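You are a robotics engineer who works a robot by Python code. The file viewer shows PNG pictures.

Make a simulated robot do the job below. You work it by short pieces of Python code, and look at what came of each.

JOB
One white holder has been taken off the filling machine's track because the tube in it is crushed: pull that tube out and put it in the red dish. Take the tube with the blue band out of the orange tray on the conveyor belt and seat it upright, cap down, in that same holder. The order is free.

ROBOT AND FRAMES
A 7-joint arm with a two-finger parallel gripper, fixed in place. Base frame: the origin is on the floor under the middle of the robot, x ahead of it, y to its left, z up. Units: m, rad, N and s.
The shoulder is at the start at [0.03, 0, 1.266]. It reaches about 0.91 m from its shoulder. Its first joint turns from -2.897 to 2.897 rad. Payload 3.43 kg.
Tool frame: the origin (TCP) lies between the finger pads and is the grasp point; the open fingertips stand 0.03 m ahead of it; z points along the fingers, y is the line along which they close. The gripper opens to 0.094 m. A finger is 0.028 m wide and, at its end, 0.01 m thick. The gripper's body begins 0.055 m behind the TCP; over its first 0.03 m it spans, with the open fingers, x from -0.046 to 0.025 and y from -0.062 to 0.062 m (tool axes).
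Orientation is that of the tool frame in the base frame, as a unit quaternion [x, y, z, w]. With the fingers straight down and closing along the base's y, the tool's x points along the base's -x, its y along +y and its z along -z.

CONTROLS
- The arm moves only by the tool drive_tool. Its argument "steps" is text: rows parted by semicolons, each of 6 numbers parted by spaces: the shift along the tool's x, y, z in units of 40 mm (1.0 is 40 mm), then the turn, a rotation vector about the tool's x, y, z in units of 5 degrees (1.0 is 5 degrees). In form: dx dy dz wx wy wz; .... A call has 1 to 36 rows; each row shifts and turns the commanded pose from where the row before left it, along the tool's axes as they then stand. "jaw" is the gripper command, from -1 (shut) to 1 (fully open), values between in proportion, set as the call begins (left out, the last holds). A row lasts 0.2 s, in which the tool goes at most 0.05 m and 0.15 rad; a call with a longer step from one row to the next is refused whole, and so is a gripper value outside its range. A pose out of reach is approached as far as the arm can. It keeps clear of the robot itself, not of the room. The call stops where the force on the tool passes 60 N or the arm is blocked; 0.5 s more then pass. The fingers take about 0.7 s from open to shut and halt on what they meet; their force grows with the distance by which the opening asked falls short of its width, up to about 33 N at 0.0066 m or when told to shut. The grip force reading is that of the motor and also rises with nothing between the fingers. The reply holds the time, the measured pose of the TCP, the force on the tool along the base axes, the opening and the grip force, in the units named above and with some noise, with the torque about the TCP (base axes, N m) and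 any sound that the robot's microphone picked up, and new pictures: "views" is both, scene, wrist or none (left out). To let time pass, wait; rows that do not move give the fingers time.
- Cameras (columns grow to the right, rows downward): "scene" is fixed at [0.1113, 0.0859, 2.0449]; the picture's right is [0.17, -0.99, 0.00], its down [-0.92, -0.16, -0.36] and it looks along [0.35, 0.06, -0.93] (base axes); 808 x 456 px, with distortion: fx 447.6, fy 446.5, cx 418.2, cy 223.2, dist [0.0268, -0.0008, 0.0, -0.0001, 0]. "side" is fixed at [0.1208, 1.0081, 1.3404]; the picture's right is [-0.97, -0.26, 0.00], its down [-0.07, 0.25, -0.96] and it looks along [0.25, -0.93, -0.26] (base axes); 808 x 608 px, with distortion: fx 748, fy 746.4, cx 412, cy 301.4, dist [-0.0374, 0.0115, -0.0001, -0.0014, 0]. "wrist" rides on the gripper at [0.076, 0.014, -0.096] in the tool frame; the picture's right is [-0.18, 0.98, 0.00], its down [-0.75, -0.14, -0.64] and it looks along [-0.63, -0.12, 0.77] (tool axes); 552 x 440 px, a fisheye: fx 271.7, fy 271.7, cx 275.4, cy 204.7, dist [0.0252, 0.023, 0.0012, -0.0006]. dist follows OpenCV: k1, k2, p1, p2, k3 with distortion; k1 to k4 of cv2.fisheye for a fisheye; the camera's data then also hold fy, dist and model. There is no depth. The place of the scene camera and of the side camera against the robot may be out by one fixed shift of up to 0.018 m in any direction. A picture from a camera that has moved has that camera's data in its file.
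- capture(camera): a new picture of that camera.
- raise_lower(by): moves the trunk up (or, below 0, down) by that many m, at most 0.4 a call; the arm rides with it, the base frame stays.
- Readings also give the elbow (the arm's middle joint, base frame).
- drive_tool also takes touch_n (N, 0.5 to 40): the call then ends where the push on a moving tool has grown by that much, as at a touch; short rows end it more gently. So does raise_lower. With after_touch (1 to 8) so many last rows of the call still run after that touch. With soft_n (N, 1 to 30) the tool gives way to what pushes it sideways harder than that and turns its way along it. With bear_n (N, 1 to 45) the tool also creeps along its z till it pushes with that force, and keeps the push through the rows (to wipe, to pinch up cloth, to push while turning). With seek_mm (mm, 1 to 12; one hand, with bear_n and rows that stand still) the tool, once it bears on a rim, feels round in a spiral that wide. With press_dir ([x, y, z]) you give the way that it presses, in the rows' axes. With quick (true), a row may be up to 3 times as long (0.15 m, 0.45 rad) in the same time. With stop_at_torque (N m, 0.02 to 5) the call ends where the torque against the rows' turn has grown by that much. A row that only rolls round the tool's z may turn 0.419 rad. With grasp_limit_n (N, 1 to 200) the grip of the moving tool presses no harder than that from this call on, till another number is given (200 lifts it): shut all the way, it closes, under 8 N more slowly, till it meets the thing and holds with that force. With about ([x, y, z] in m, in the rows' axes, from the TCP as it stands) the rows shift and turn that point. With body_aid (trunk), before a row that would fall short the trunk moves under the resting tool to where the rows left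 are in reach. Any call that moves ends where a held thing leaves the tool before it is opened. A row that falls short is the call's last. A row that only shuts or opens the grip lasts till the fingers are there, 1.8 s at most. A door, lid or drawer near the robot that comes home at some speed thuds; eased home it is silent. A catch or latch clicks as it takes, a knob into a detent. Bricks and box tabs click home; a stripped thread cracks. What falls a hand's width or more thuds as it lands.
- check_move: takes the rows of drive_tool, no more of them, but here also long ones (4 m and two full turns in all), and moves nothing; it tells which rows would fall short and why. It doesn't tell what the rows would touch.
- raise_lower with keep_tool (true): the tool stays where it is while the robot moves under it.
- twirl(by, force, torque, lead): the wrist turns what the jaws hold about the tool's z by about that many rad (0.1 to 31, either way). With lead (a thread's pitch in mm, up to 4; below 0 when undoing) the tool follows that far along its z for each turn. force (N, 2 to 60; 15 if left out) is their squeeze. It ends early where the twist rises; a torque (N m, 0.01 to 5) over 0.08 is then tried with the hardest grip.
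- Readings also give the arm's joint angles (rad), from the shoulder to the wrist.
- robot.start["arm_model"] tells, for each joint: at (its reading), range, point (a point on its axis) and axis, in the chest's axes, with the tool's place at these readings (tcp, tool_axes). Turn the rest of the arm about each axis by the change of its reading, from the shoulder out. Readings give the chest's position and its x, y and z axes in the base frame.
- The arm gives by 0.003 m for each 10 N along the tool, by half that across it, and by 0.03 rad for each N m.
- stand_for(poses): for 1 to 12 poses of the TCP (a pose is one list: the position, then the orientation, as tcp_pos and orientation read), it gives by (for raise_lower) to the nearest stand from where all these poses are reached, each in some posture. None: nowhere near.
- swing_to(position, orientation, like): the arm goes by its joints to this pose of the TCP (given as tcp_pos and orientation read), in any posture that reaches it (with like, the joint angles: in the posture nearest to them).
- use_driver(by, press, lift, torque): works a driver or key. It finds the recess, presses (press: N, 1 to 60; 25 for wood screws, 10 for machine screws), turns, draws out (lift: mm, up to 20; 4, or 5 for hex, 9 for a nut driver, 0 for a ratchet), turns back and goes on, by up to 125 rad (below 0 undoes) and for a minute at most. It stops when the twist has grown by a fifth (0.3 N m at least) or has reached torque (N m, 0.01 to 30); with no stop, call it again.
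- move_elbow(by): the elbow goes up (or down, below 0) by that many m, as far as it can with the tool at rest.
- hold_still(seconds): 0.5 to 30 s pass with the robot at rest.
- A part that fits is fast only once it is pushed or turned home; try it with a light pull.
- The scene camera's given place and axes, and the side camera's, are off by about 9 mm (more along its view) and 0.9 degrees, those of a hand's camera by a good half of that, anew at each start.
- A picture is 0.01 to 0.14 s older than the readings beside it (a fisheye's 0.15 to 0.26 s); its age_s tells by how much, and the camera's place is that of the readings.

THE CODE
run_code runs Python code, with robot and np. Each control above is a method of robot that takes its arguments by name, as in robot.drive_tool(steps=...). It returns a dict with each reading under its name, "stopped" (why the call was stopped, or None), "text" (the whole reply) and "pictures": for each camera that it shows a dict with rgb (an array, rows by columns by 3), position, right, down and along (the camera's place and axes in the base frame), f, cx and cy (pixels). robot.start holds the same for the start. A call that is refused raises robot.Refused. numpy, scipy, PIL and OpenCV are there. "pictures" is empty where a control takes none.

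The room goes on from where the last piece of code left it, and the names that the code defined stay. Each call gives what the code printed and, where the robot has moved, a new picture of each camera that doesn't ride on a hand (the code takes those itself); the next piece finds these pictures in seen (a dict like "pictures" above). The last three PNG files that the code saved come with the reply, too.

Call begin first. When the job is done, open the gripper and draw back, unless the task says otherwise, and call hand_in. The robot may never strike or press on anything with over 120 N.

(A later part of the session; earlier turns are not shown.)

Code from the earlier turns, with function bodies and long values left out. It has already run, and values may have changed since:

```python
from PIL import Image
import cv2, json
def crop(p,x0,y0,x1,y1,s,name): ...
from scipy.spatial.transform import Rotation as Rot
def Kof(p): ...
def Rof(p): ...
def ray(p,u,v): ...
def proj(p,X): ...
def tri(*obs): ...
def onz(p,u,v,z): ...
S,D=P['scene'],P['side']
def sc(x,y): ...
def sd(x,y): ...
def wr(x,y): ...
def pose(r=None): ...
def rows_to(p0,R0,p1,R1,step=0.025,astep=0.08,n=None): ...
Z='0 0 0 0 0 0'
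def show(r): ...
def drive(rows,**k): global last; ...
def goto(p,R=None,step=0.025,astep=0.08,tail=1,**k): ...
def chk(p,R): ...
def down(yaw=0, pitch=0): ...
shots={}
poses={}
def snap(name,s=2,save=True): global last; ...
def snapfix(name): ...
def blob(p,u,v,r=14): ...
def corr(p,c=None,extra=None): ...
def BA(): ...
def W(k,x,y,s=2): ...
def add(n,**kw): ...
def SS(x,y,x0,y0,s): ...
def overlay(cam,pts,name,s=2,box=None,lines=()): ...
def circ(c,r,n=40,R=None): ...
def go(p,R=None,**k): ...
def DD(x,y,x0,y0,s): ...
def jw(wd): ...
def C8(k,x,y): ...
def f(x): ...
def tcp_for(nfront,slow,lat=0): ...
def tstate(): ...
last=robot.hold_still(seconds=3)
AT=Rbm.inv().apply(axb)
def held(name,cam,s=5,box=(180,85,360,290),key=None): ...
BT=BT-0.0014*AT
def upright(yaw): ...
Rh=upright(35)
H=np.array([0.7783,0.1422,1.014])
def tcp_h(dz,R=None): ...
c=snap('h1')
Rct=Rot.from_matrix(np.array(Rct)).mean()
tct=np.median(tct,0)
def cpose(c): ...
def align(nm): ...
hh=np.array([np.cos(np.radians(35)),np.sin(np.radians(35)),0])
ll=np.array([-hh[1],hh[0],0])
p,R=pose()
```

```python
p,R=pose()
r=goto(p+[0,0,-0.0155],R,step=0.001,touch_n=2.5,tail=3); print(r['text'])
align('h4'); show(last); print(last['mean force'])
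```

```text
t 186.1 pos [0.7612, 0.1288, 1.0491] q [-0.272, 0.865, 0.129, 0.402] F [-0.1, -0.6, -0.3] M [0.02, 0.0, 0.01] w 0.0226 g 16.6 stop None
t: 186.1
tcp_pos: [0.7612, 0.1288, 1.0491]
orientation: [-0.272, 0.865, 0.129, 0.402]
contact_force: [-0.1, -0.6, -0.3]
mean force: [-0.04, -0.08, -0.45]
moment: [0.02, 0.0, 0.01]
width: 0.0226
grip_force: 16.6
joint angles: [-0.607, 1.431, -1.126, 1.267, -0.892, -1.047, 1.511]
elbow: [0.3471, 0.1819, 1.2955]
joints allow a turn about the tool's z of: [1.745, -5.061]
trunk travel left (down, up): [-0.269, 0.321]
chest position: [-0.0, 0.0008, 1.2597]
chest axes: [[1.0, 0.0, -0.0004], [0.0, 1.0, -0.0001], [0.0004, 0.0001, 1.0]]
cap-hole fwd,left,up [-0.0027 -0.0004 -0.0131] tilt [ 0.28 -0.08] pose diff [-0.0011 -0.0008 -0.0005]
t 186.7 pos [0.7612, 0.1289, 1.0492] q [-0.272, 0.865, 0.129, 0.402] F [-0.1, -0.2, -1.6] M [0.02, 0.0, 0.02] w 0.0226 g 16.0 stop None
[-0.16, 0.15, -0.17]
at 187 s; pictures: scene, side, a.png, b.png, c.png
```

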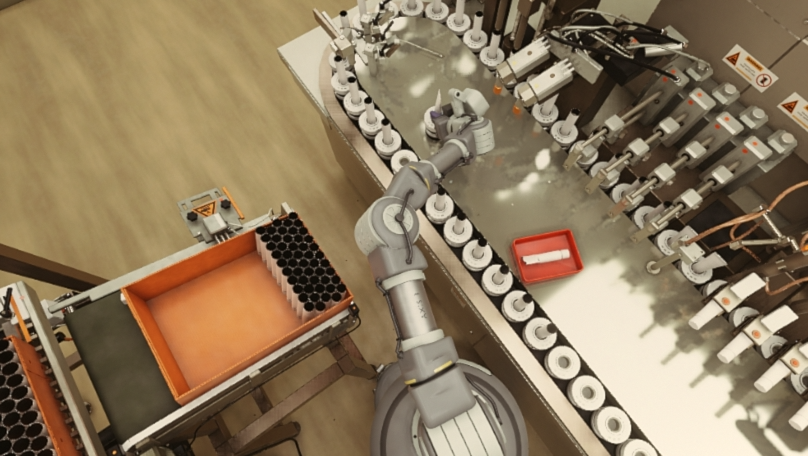

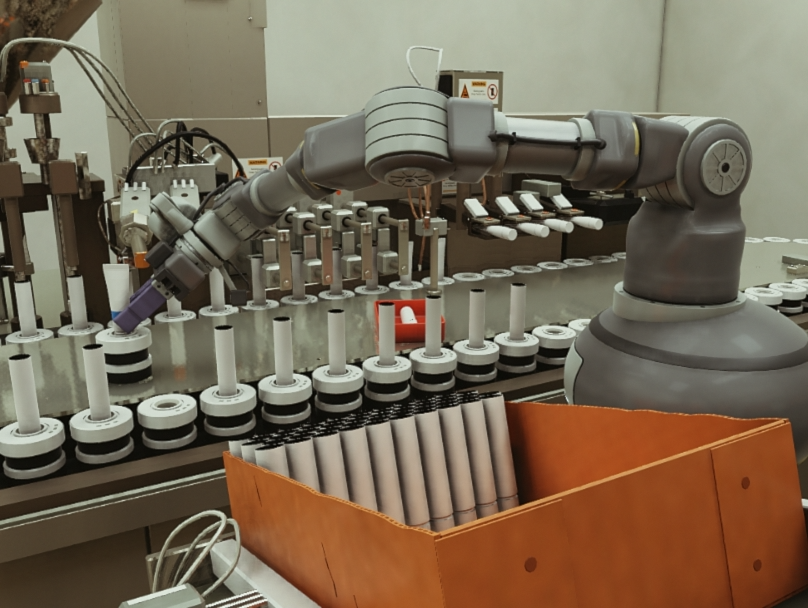

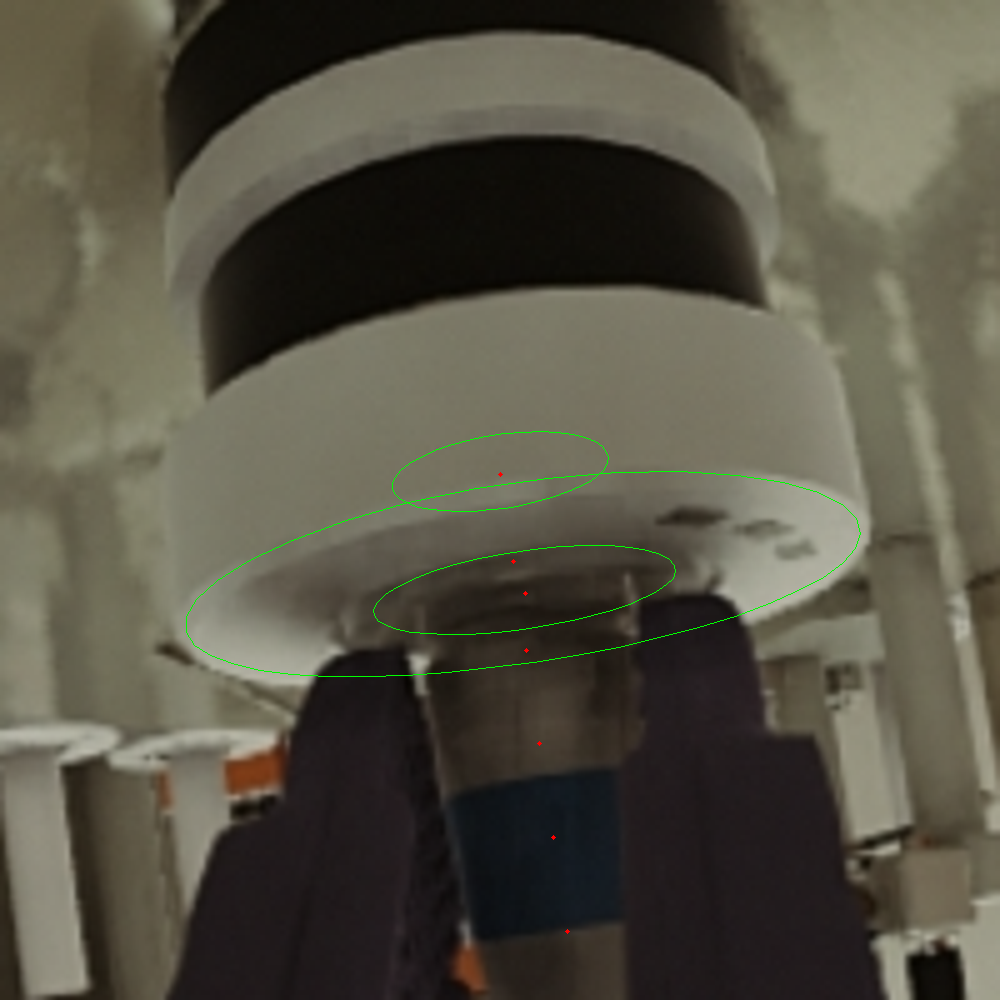

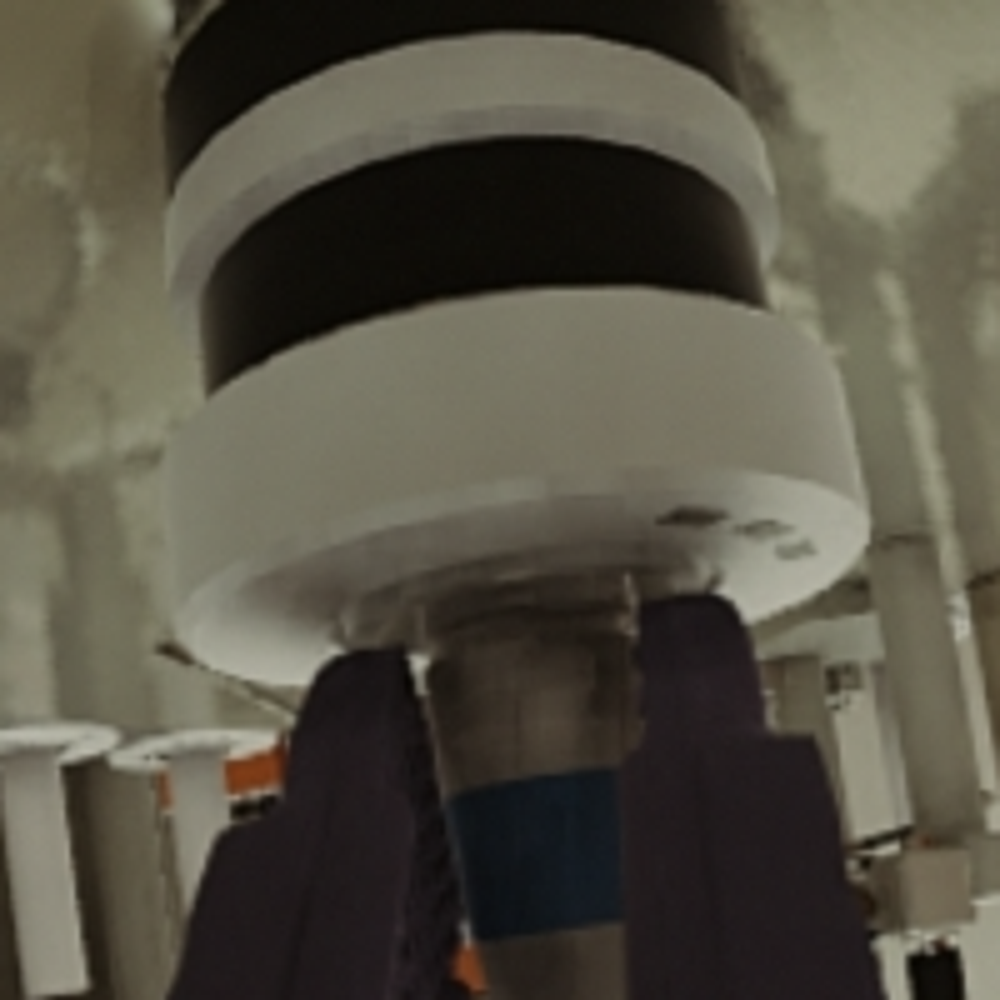

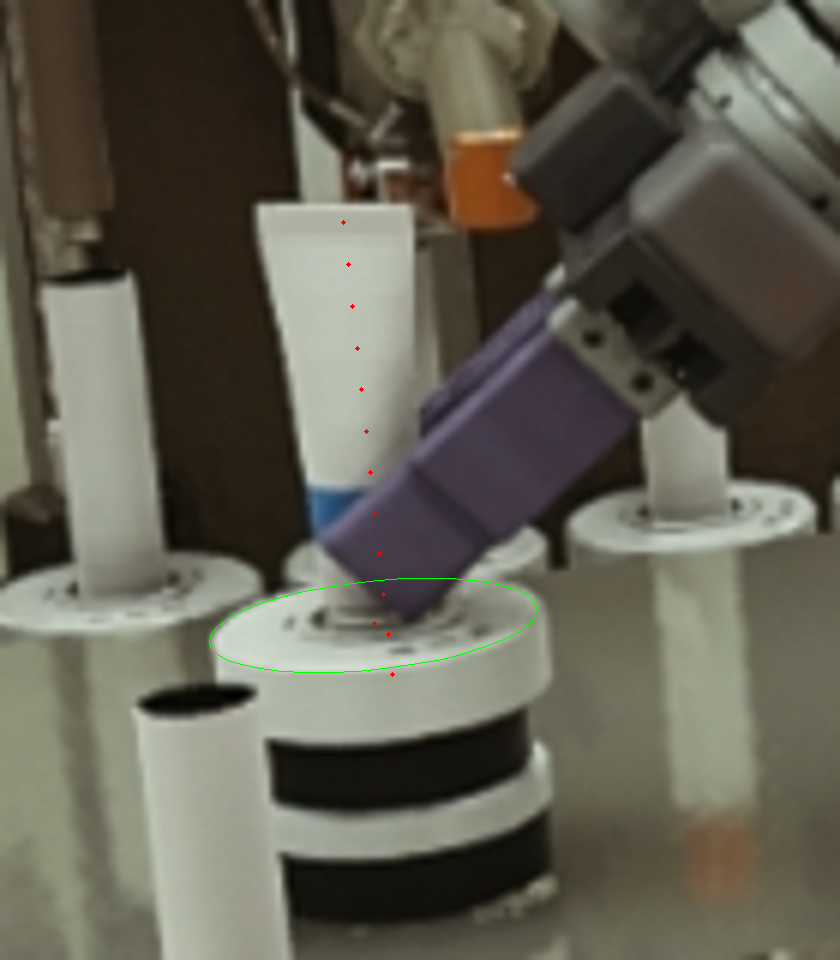

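```python
p,R=pose()
r=goto(p+[0,0,-0.007],R,step=0.0005,touch_n=2,tail=3); print(r['text'])
align('h5'); show(last); print(last['mean force'])
```

```text
t 188.4 pos [0.7609, 0.1286, 1.0455] q [-0.273, 0.864, 0.13, 0.403] F [0.0, 0.2, 2.6] M [-0.02, -0.01, 0.03] w 0.0217 g 15.8 stop stopped in row 6: the force on the tool changed by as much as was asked; the commanded pose now lies on the row's line, as far along as the tool got
t: 188.4
tcp_pos: [0.7609, 0.1286, 1.0455]
orientation: [-0.273, 0.864, 0.13, 0.403]
contact_force: [0.0, 0.2, 2.6]
moment: [-0.02, -0.01, 0.03]
width: 0.0217
grip_force: 15.8
joint angles: [-0.606, 1.435, -1.121, 1.267, -0.885, -1.045, 1.503]
elbow: [0.3447, 0.1795, 1.2956]
joints allow a turn about the tool's z of: [1.745, -5.061]
trunk travel left (down, up): [-0.269, 0.321]
chest position: [-0.0002, 0.0007, 1.2597]
chest axes: [[1.0, 0.0, -0.0002], [0.0, 1.0, 0.0], [0.0002, 0.0, 1.0]]
stopped in row 6: the force on the tool changed by as much as was asked; the commanded pose now lies on the row's line, as far along as the tool got
cap-hole fwd,left,up [-0.0031 -0.0015 -0.0153] tilt [ 0.18 -0.09] pose diff [-0.0006 -0.0016  0.001 ]
t 188.9 pos [0.7609, 0.1286, 1.0455] q [-0.273, 0.864, 0.13, 0.403] F [0.9, -0.7, 3.1] M [-0.03, -0.07, -0.01] w 0.0217 g 15.9 stop None
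[0.57, -0.25, 1.77]
at 189 s; pictures: scene, side, a.png, b.png, c.png
```

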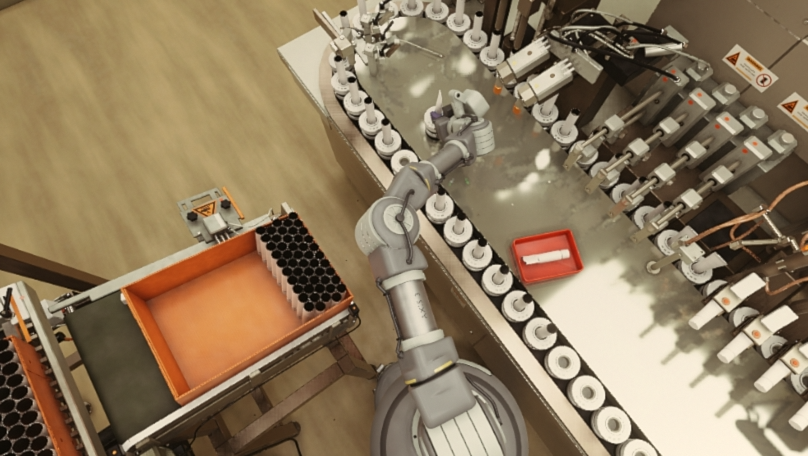

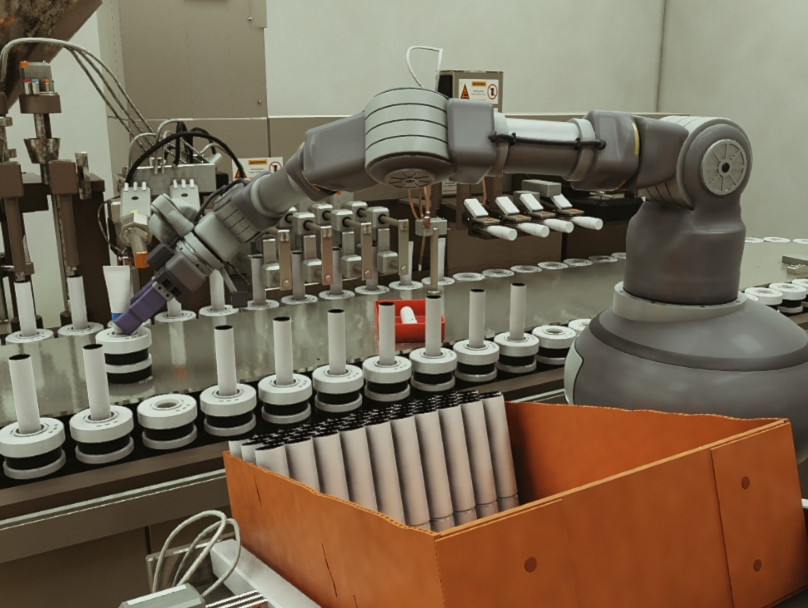

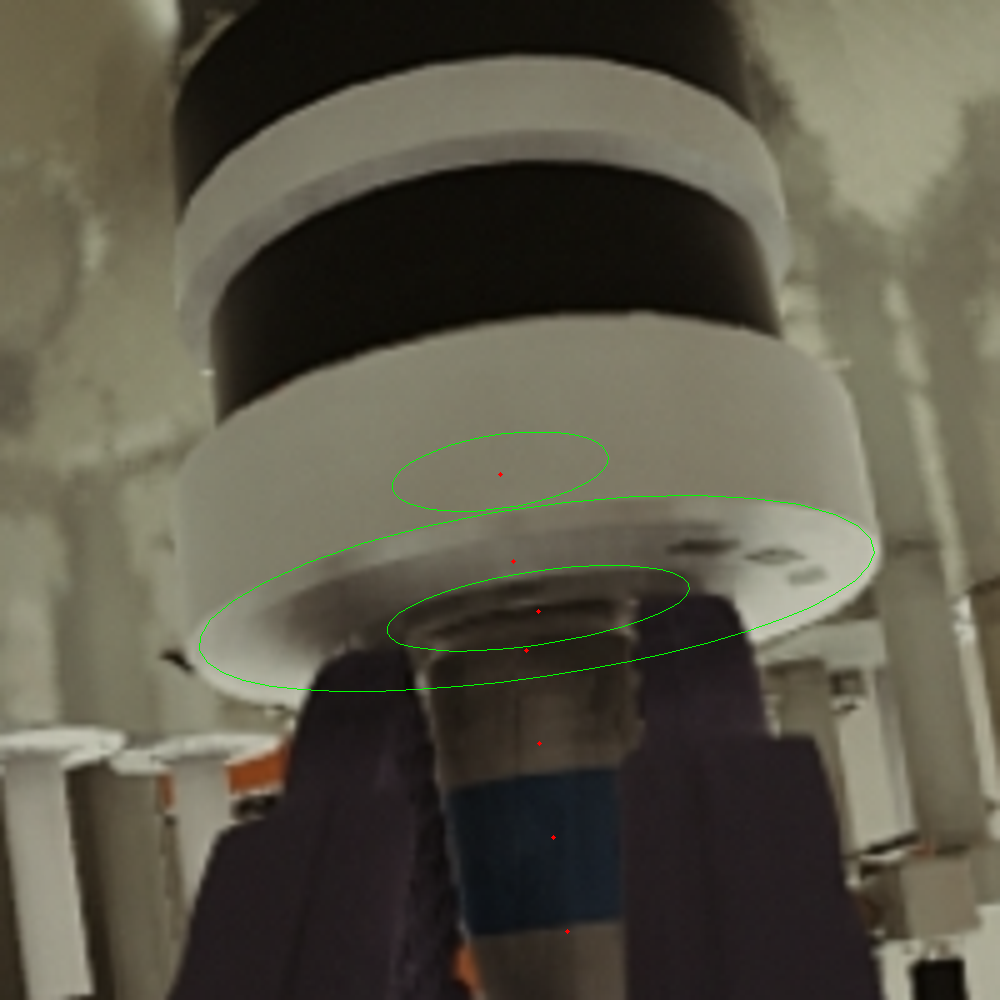

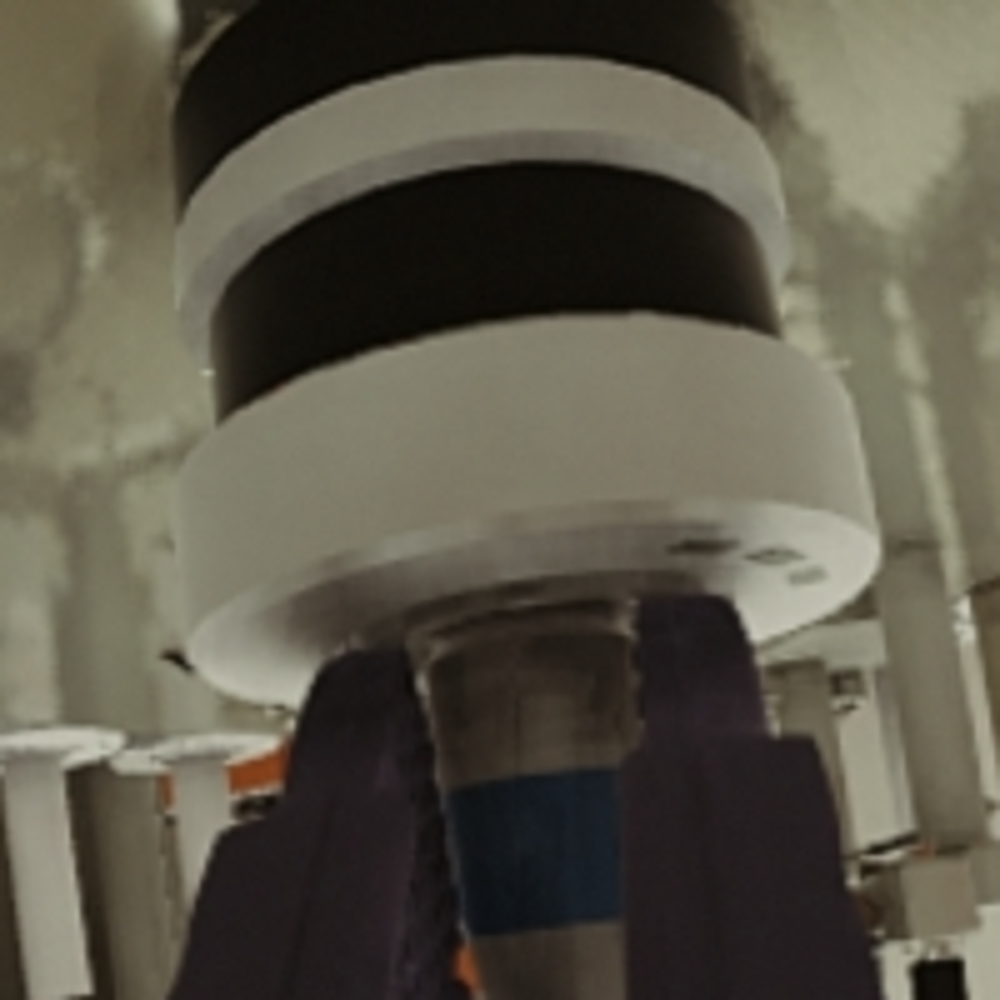

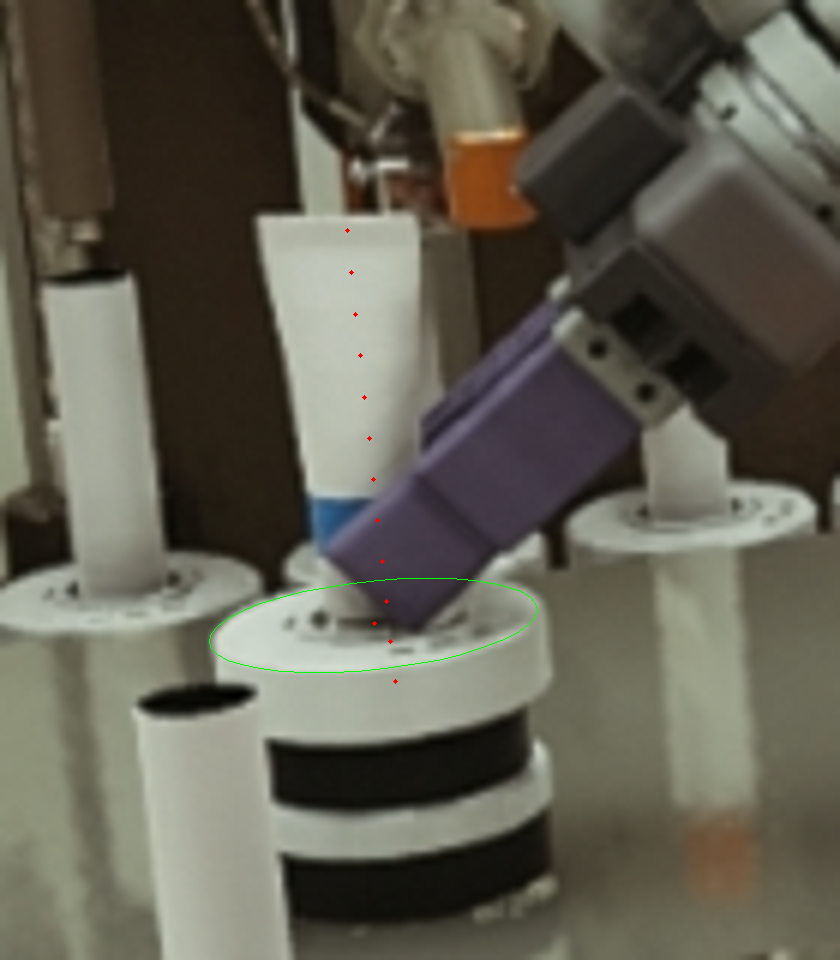

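```python
p,R=pose()
go(p+[0,0,0.0015],R,tail=2)
drive([Z]*5,jaw=jw(0.055)); 
align('h6'); show(last); print(last['mean force'])
```

```text
t 189.6 pos [0.7596, 0.1286, 1.0467] q [-0.272, 0.865, 0.129, 0.401] F [0.1, -0.5, -0.3] M [0.0, 0.04, -0.01] w 0.0217 g 15.6 stop None
t 191.2 pos [0.7595, 0.1282, 1.0455] q [-0.272, 0.865, 0.129, 0.401] F [-0.2, -0.1, -0.3] M [0.0, 0.01, -0.04] w 0.055 g 0.0 stop None
cap-hole fwd,left,up [-0.0021 -0.0021 -0.0155] tilt [ 0.37 -0.13] pose diff [ 0.0021 -0.0011  0.0009]
t 191.7 pos [0.7595, 0.1282, 1.0455] q [-0.272, 0.865, 0.129, 0.401] F [0.1, -0.2, 0.1] M [0.01, 0.01, -0.01] w 0.055 g 0.1 stop None
[0.19, -0.08, 0.03]
at 192 s; pictures: scene, side, a.png, b.png, c.png
```

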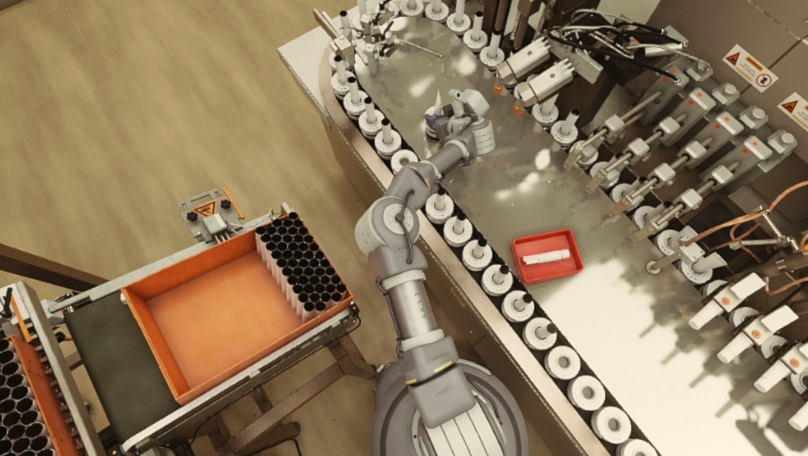

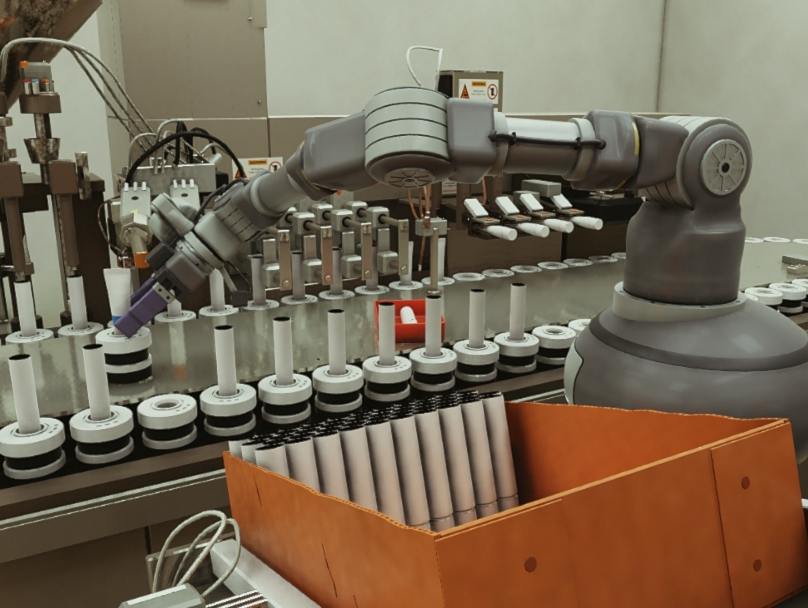

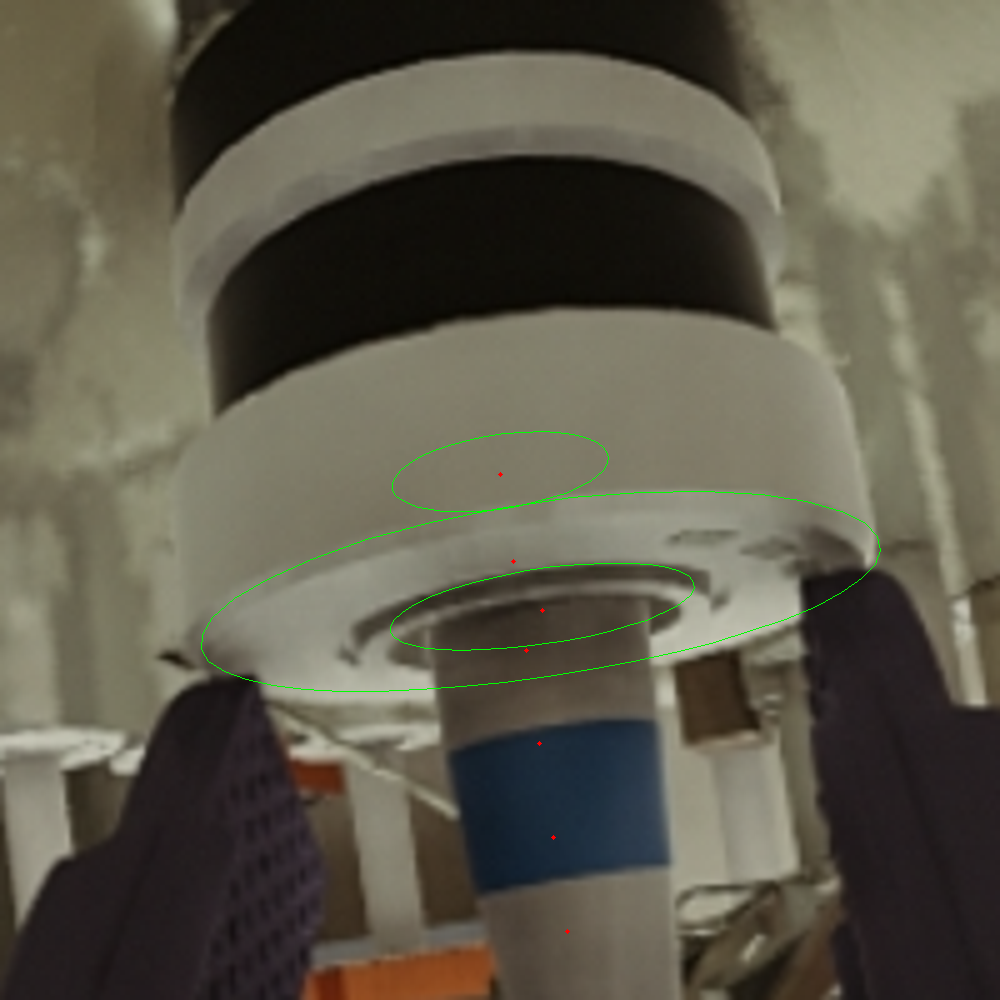

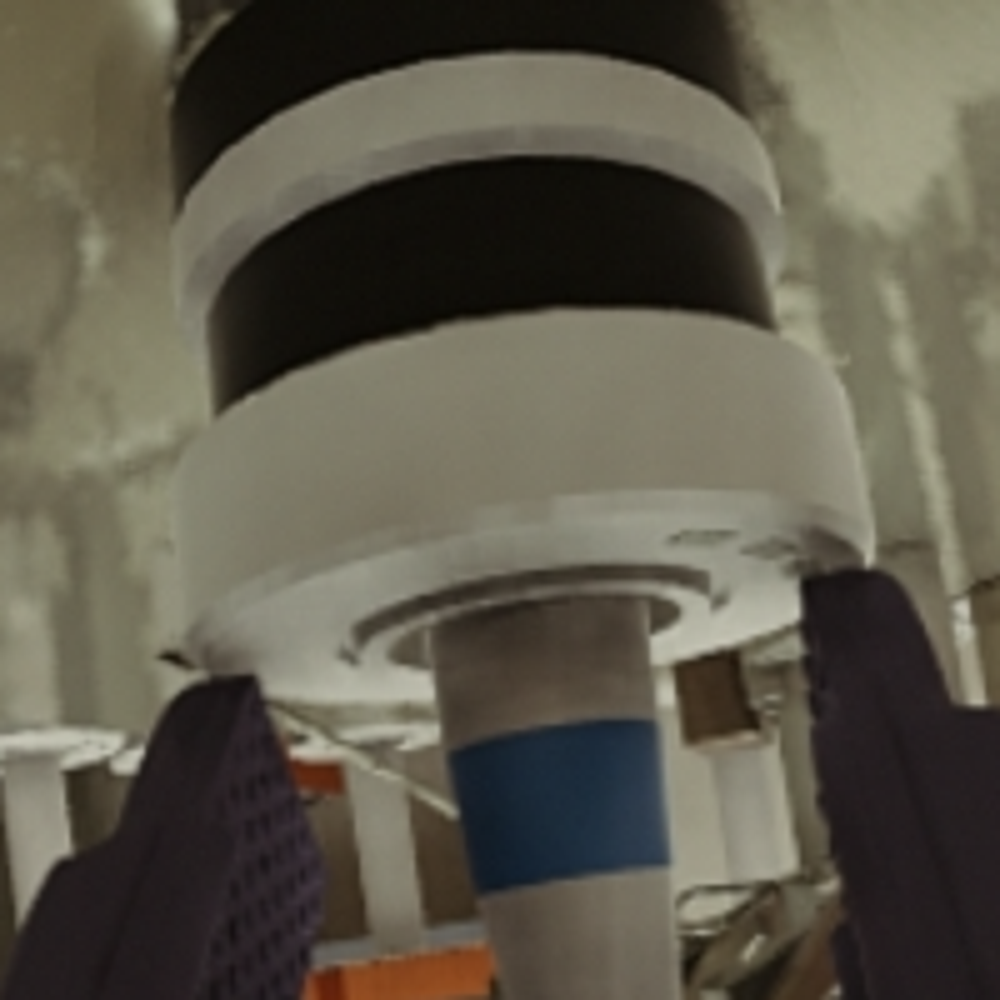

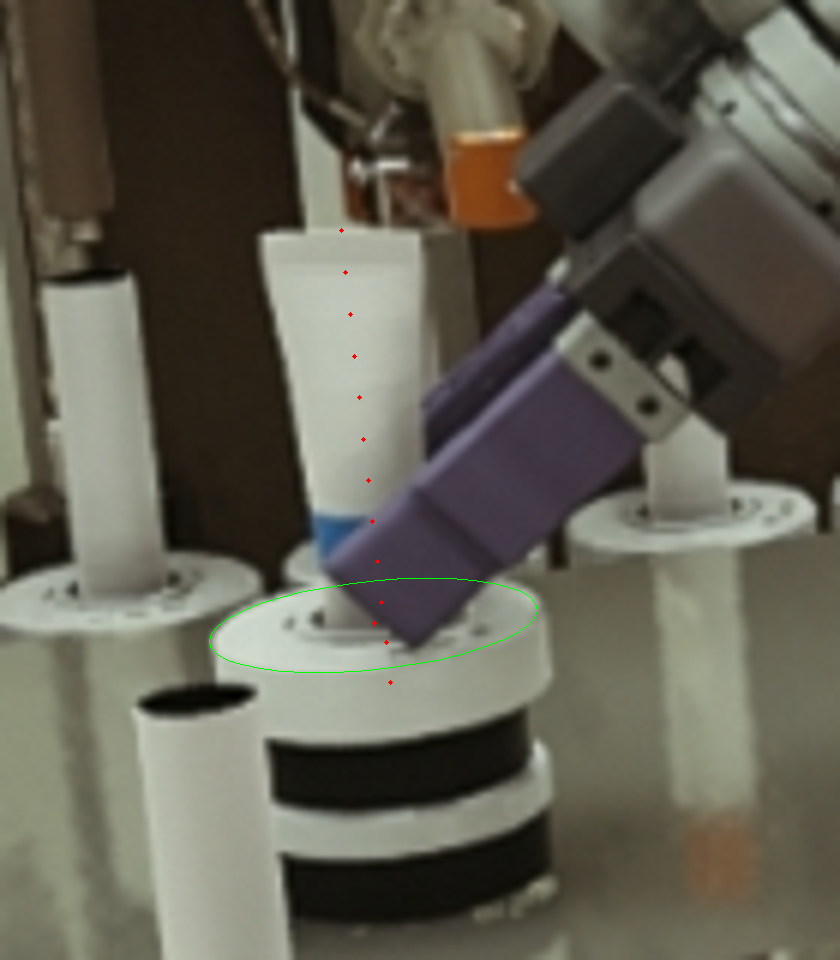

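```python
p,R=pose()
go(p+[0,0,0.012]-0.003*hh,R,step=0.003)
go(p+[0,0,0.03]-0.06*hh,R,step=0.008,jaw=1)
c=snap('f1')
go(p+[0,0,0.12]-0.10*hh,upright(25),step=0.015); print(last['joint angles'],last['elbow'])
t=chk([0.62,0.10,1.20],down(5,20));print(t)
go([0.62,0.10,1.20],down(5,20),step=0.015,astep=0.05); print(last['joint angles'],last['elbow'])
c2=snap('f2',save=False)
ax=[np.array([H[0],H[1],z]) for z in np.arange(0.993,1.11,0.0114)]
overlay(c2,ax,'a.png',4,(180,40,400,260))
overlay(robot.capture(camera='side')['pictures']['side'],ax,'c.png',6,(60,230,200,390))
```

```text
t 193.1 pos [0.7583, 0.1255, 1.0599] q [-0.272, 0.865, 0.129, 0.401] F [-0.1, -0.9, 0.1] M [0.02, 0.0, 0.02] w 0.055 g 0.1 stop None
t 195.4 pos [0.7108, 0.0951, 1.075] q [-0.272, 0.865, 0.129, 0.401] F [-0.6, -0.8, 0.5] M [-0.02, -0.01, -0.02] w 0.0939 g 0.1 stop None
t 197.7 pos [0.6771, 0.0704, 1.1647] q [-0.198, 0.882, 0.094, 0.416] F [-0.6, 1.3, -0.1] M [-0.05, -0.02, 0.02] w 0.0939 g 0.1 stop None
[-0.791, 1.161, -1.258, 1.759, -0.979, -1.127, 1.461] [0.2955, 0.2163, 1.3978]
every row is in reach
t 201.1 pos [0.6192, 0.1003, 1.2025] q [-0.042, 0.984, 0.005, 0.174] F [0.2, 0.1, -0.6] M [0.0, 0.0, -0.01] w 0.0939 g 0.1 stop None
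[-0.963, 1.141, -1.466, 1.592, -1.775, -1.196, 2.419] [0.2481, 0.2516, 1.4121]
at 202 s; pictures: scene, side, f1.png, a.png, c.png
```

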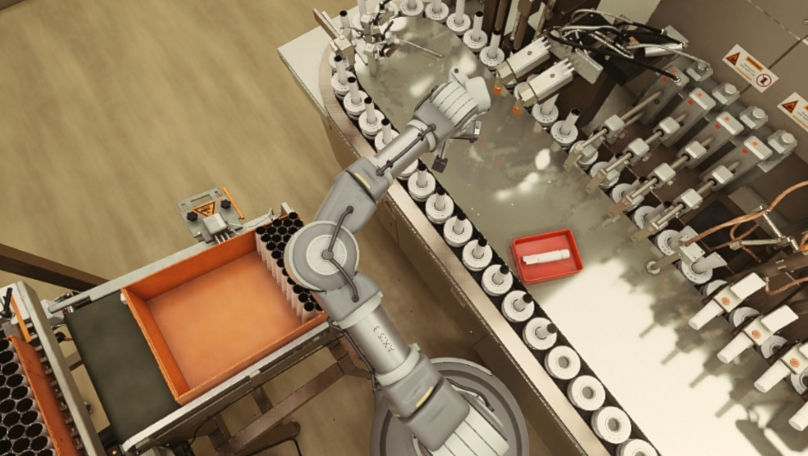

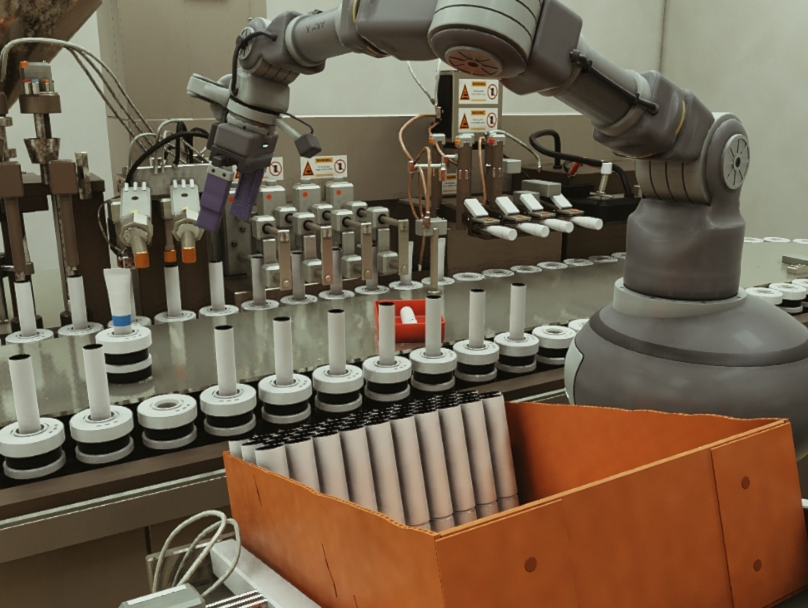

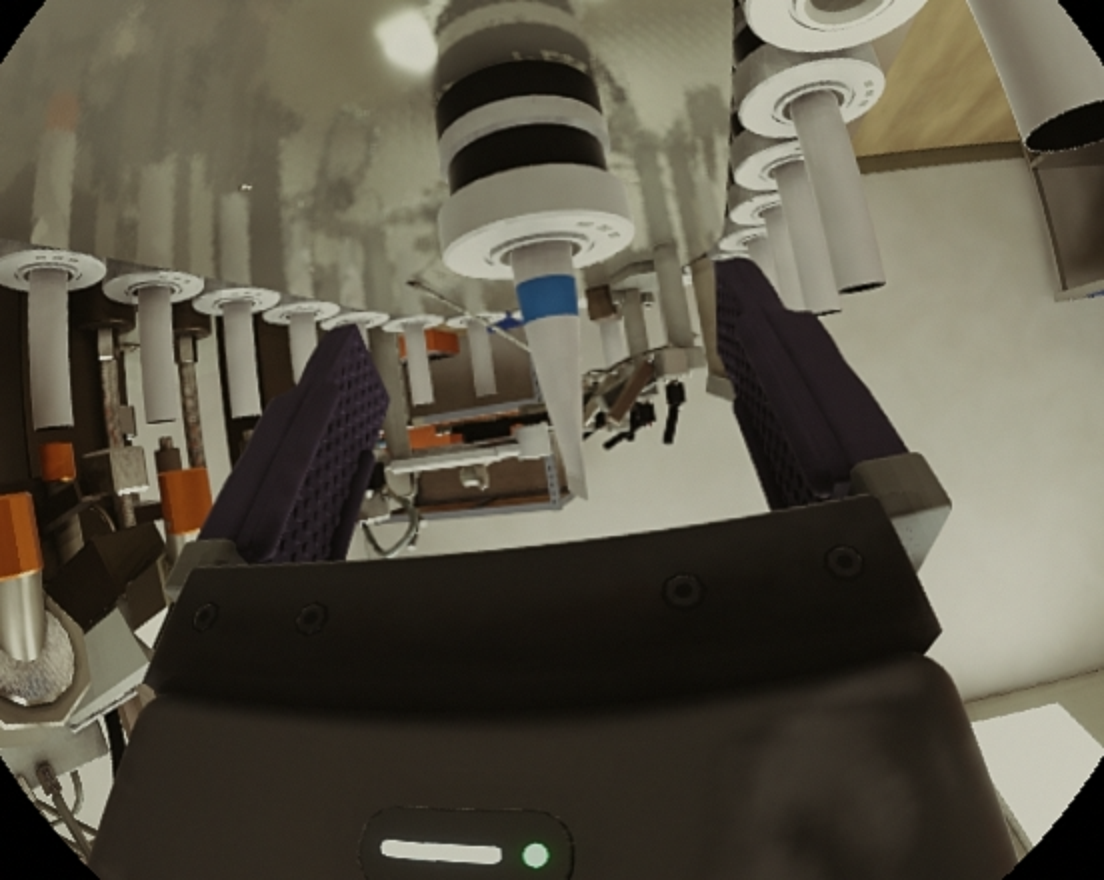

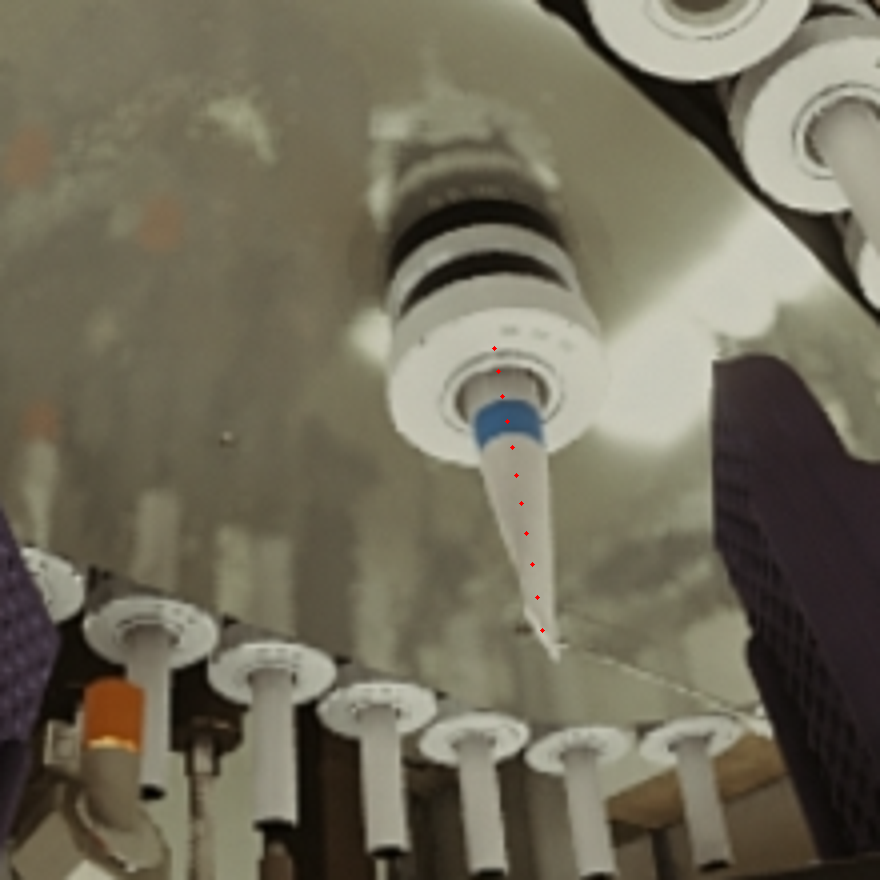

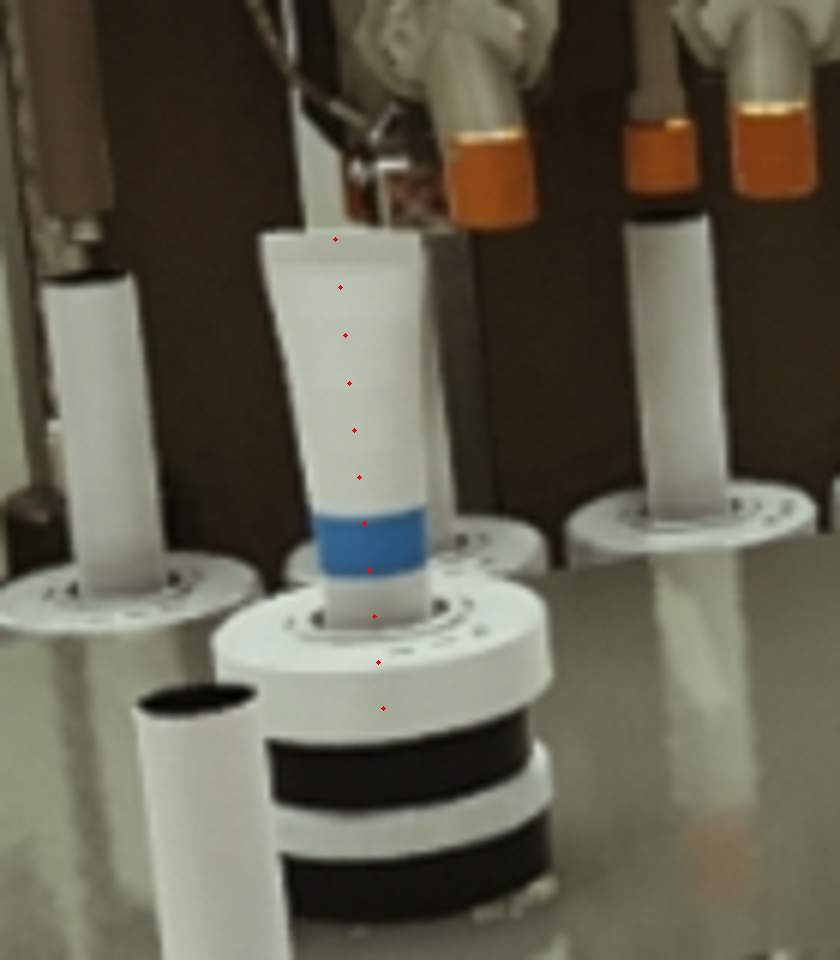

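```python
t=chk([0.50,0.16,1.27],down(10,25));print(t)
if 'every' in t: go([0.50,0.16,1.27],down(10,25),step=0.015,astep=0.05)
last=robot.hold_still(seconds=3); show(last)
s9=robot.capture(camera='scene')['pictures']['scene']; d9=robot.capture(camera='side')['pictures']['side']
Image.fromarray(np.vstack([S['rgb'],s9['rgb']])).resize((1212,1368),Image.BICUBIC).save('a.png')
df=np.abs(cv2.GaussianBlur(d9['rgb'].astype(float),(0,0),1)-cv2.GaussianBlur(D['rgb'].astype(float),(0,0),1)).max(2)
Image.fromarray(np.clip(df*3,0,255).astype(np.uint8)).save('b.png')
```

```text
every row is in reach
t 204.1 pos [0.4992, 0.1594, 1.2672] q [-0.084, 0.973, 0.019, 0.214] F [0.1, -0.3, 0.2] M [-0.01, 0.01, -0.02] w 0.0939 g 0.1 stop None
t 207.1 pos [0.4991, 0.1593, 1.2672] q [-0.085, 0.973, 0.019, 0.213] F [0.1, -0.7, -0.3] M [0.0, 0.0, -0.04] w 0.0939 g 0.0 stop None
at 207 s; pictures: scene, side, a.png, b.png
```

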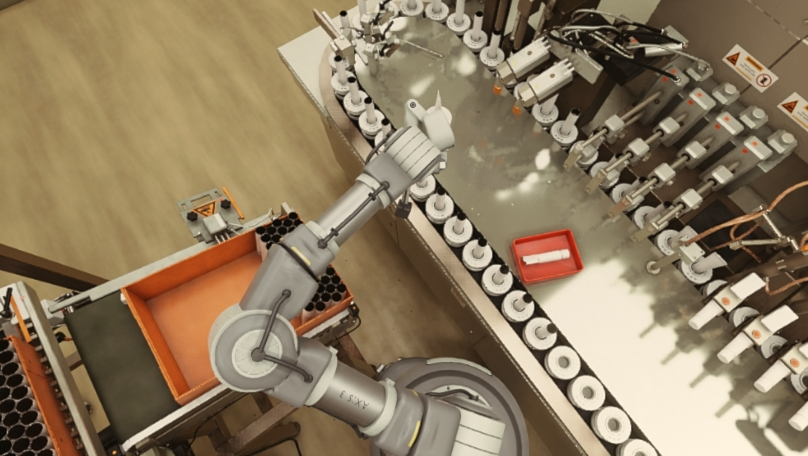

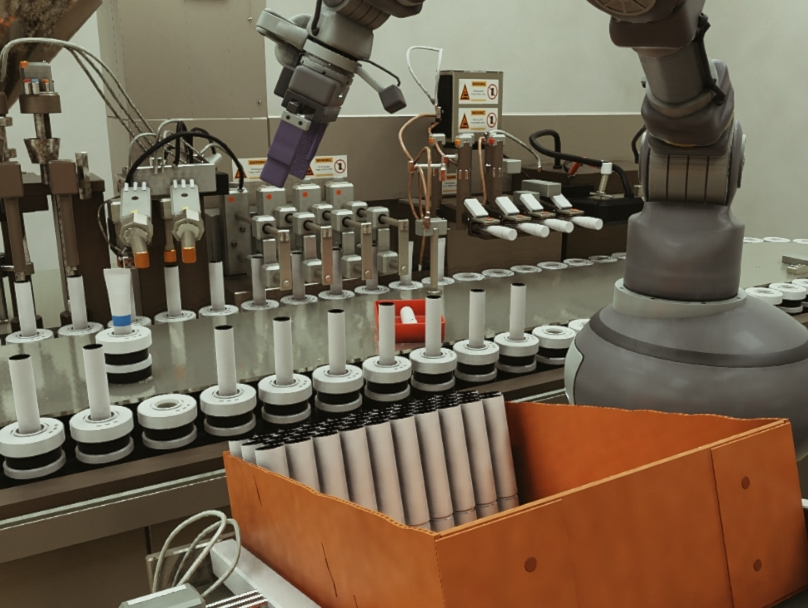

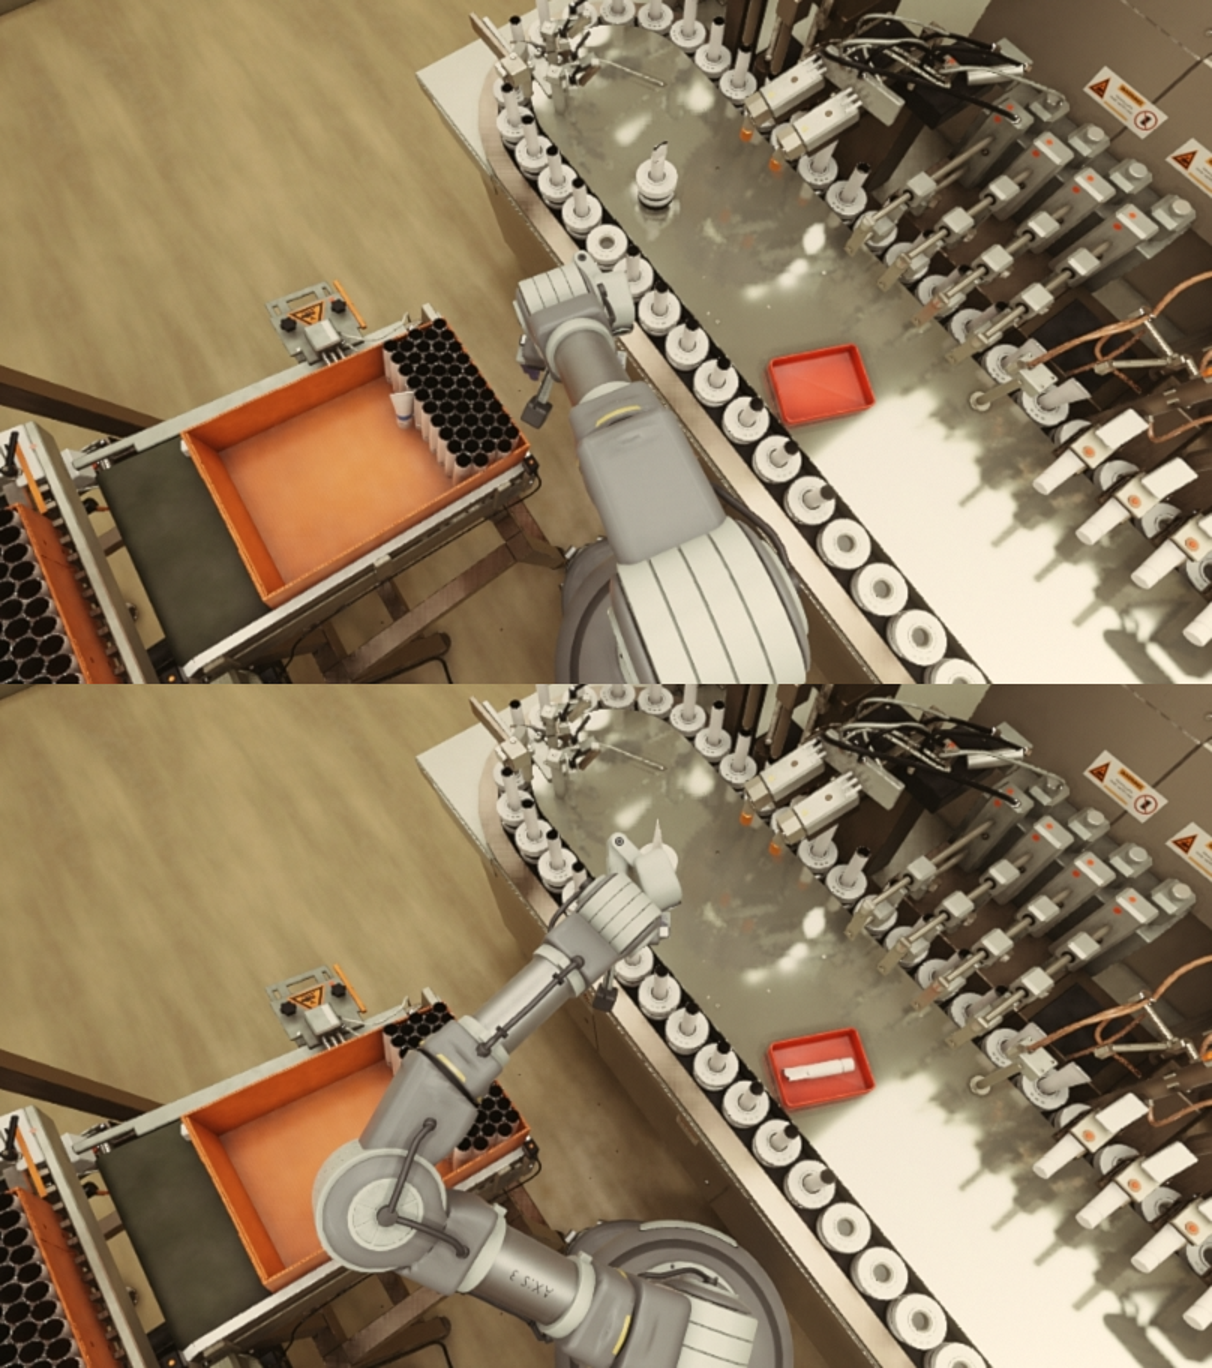

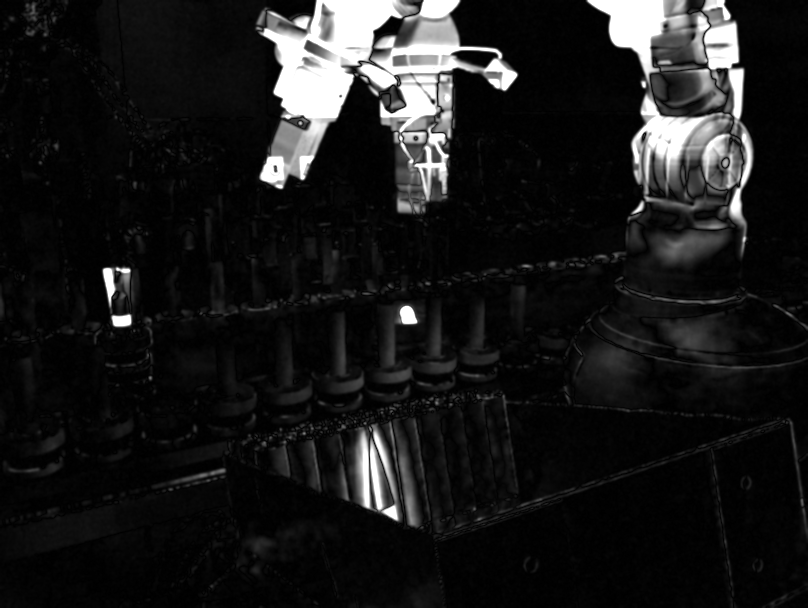

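Request:
hand_in()

```text
Handed in.
```

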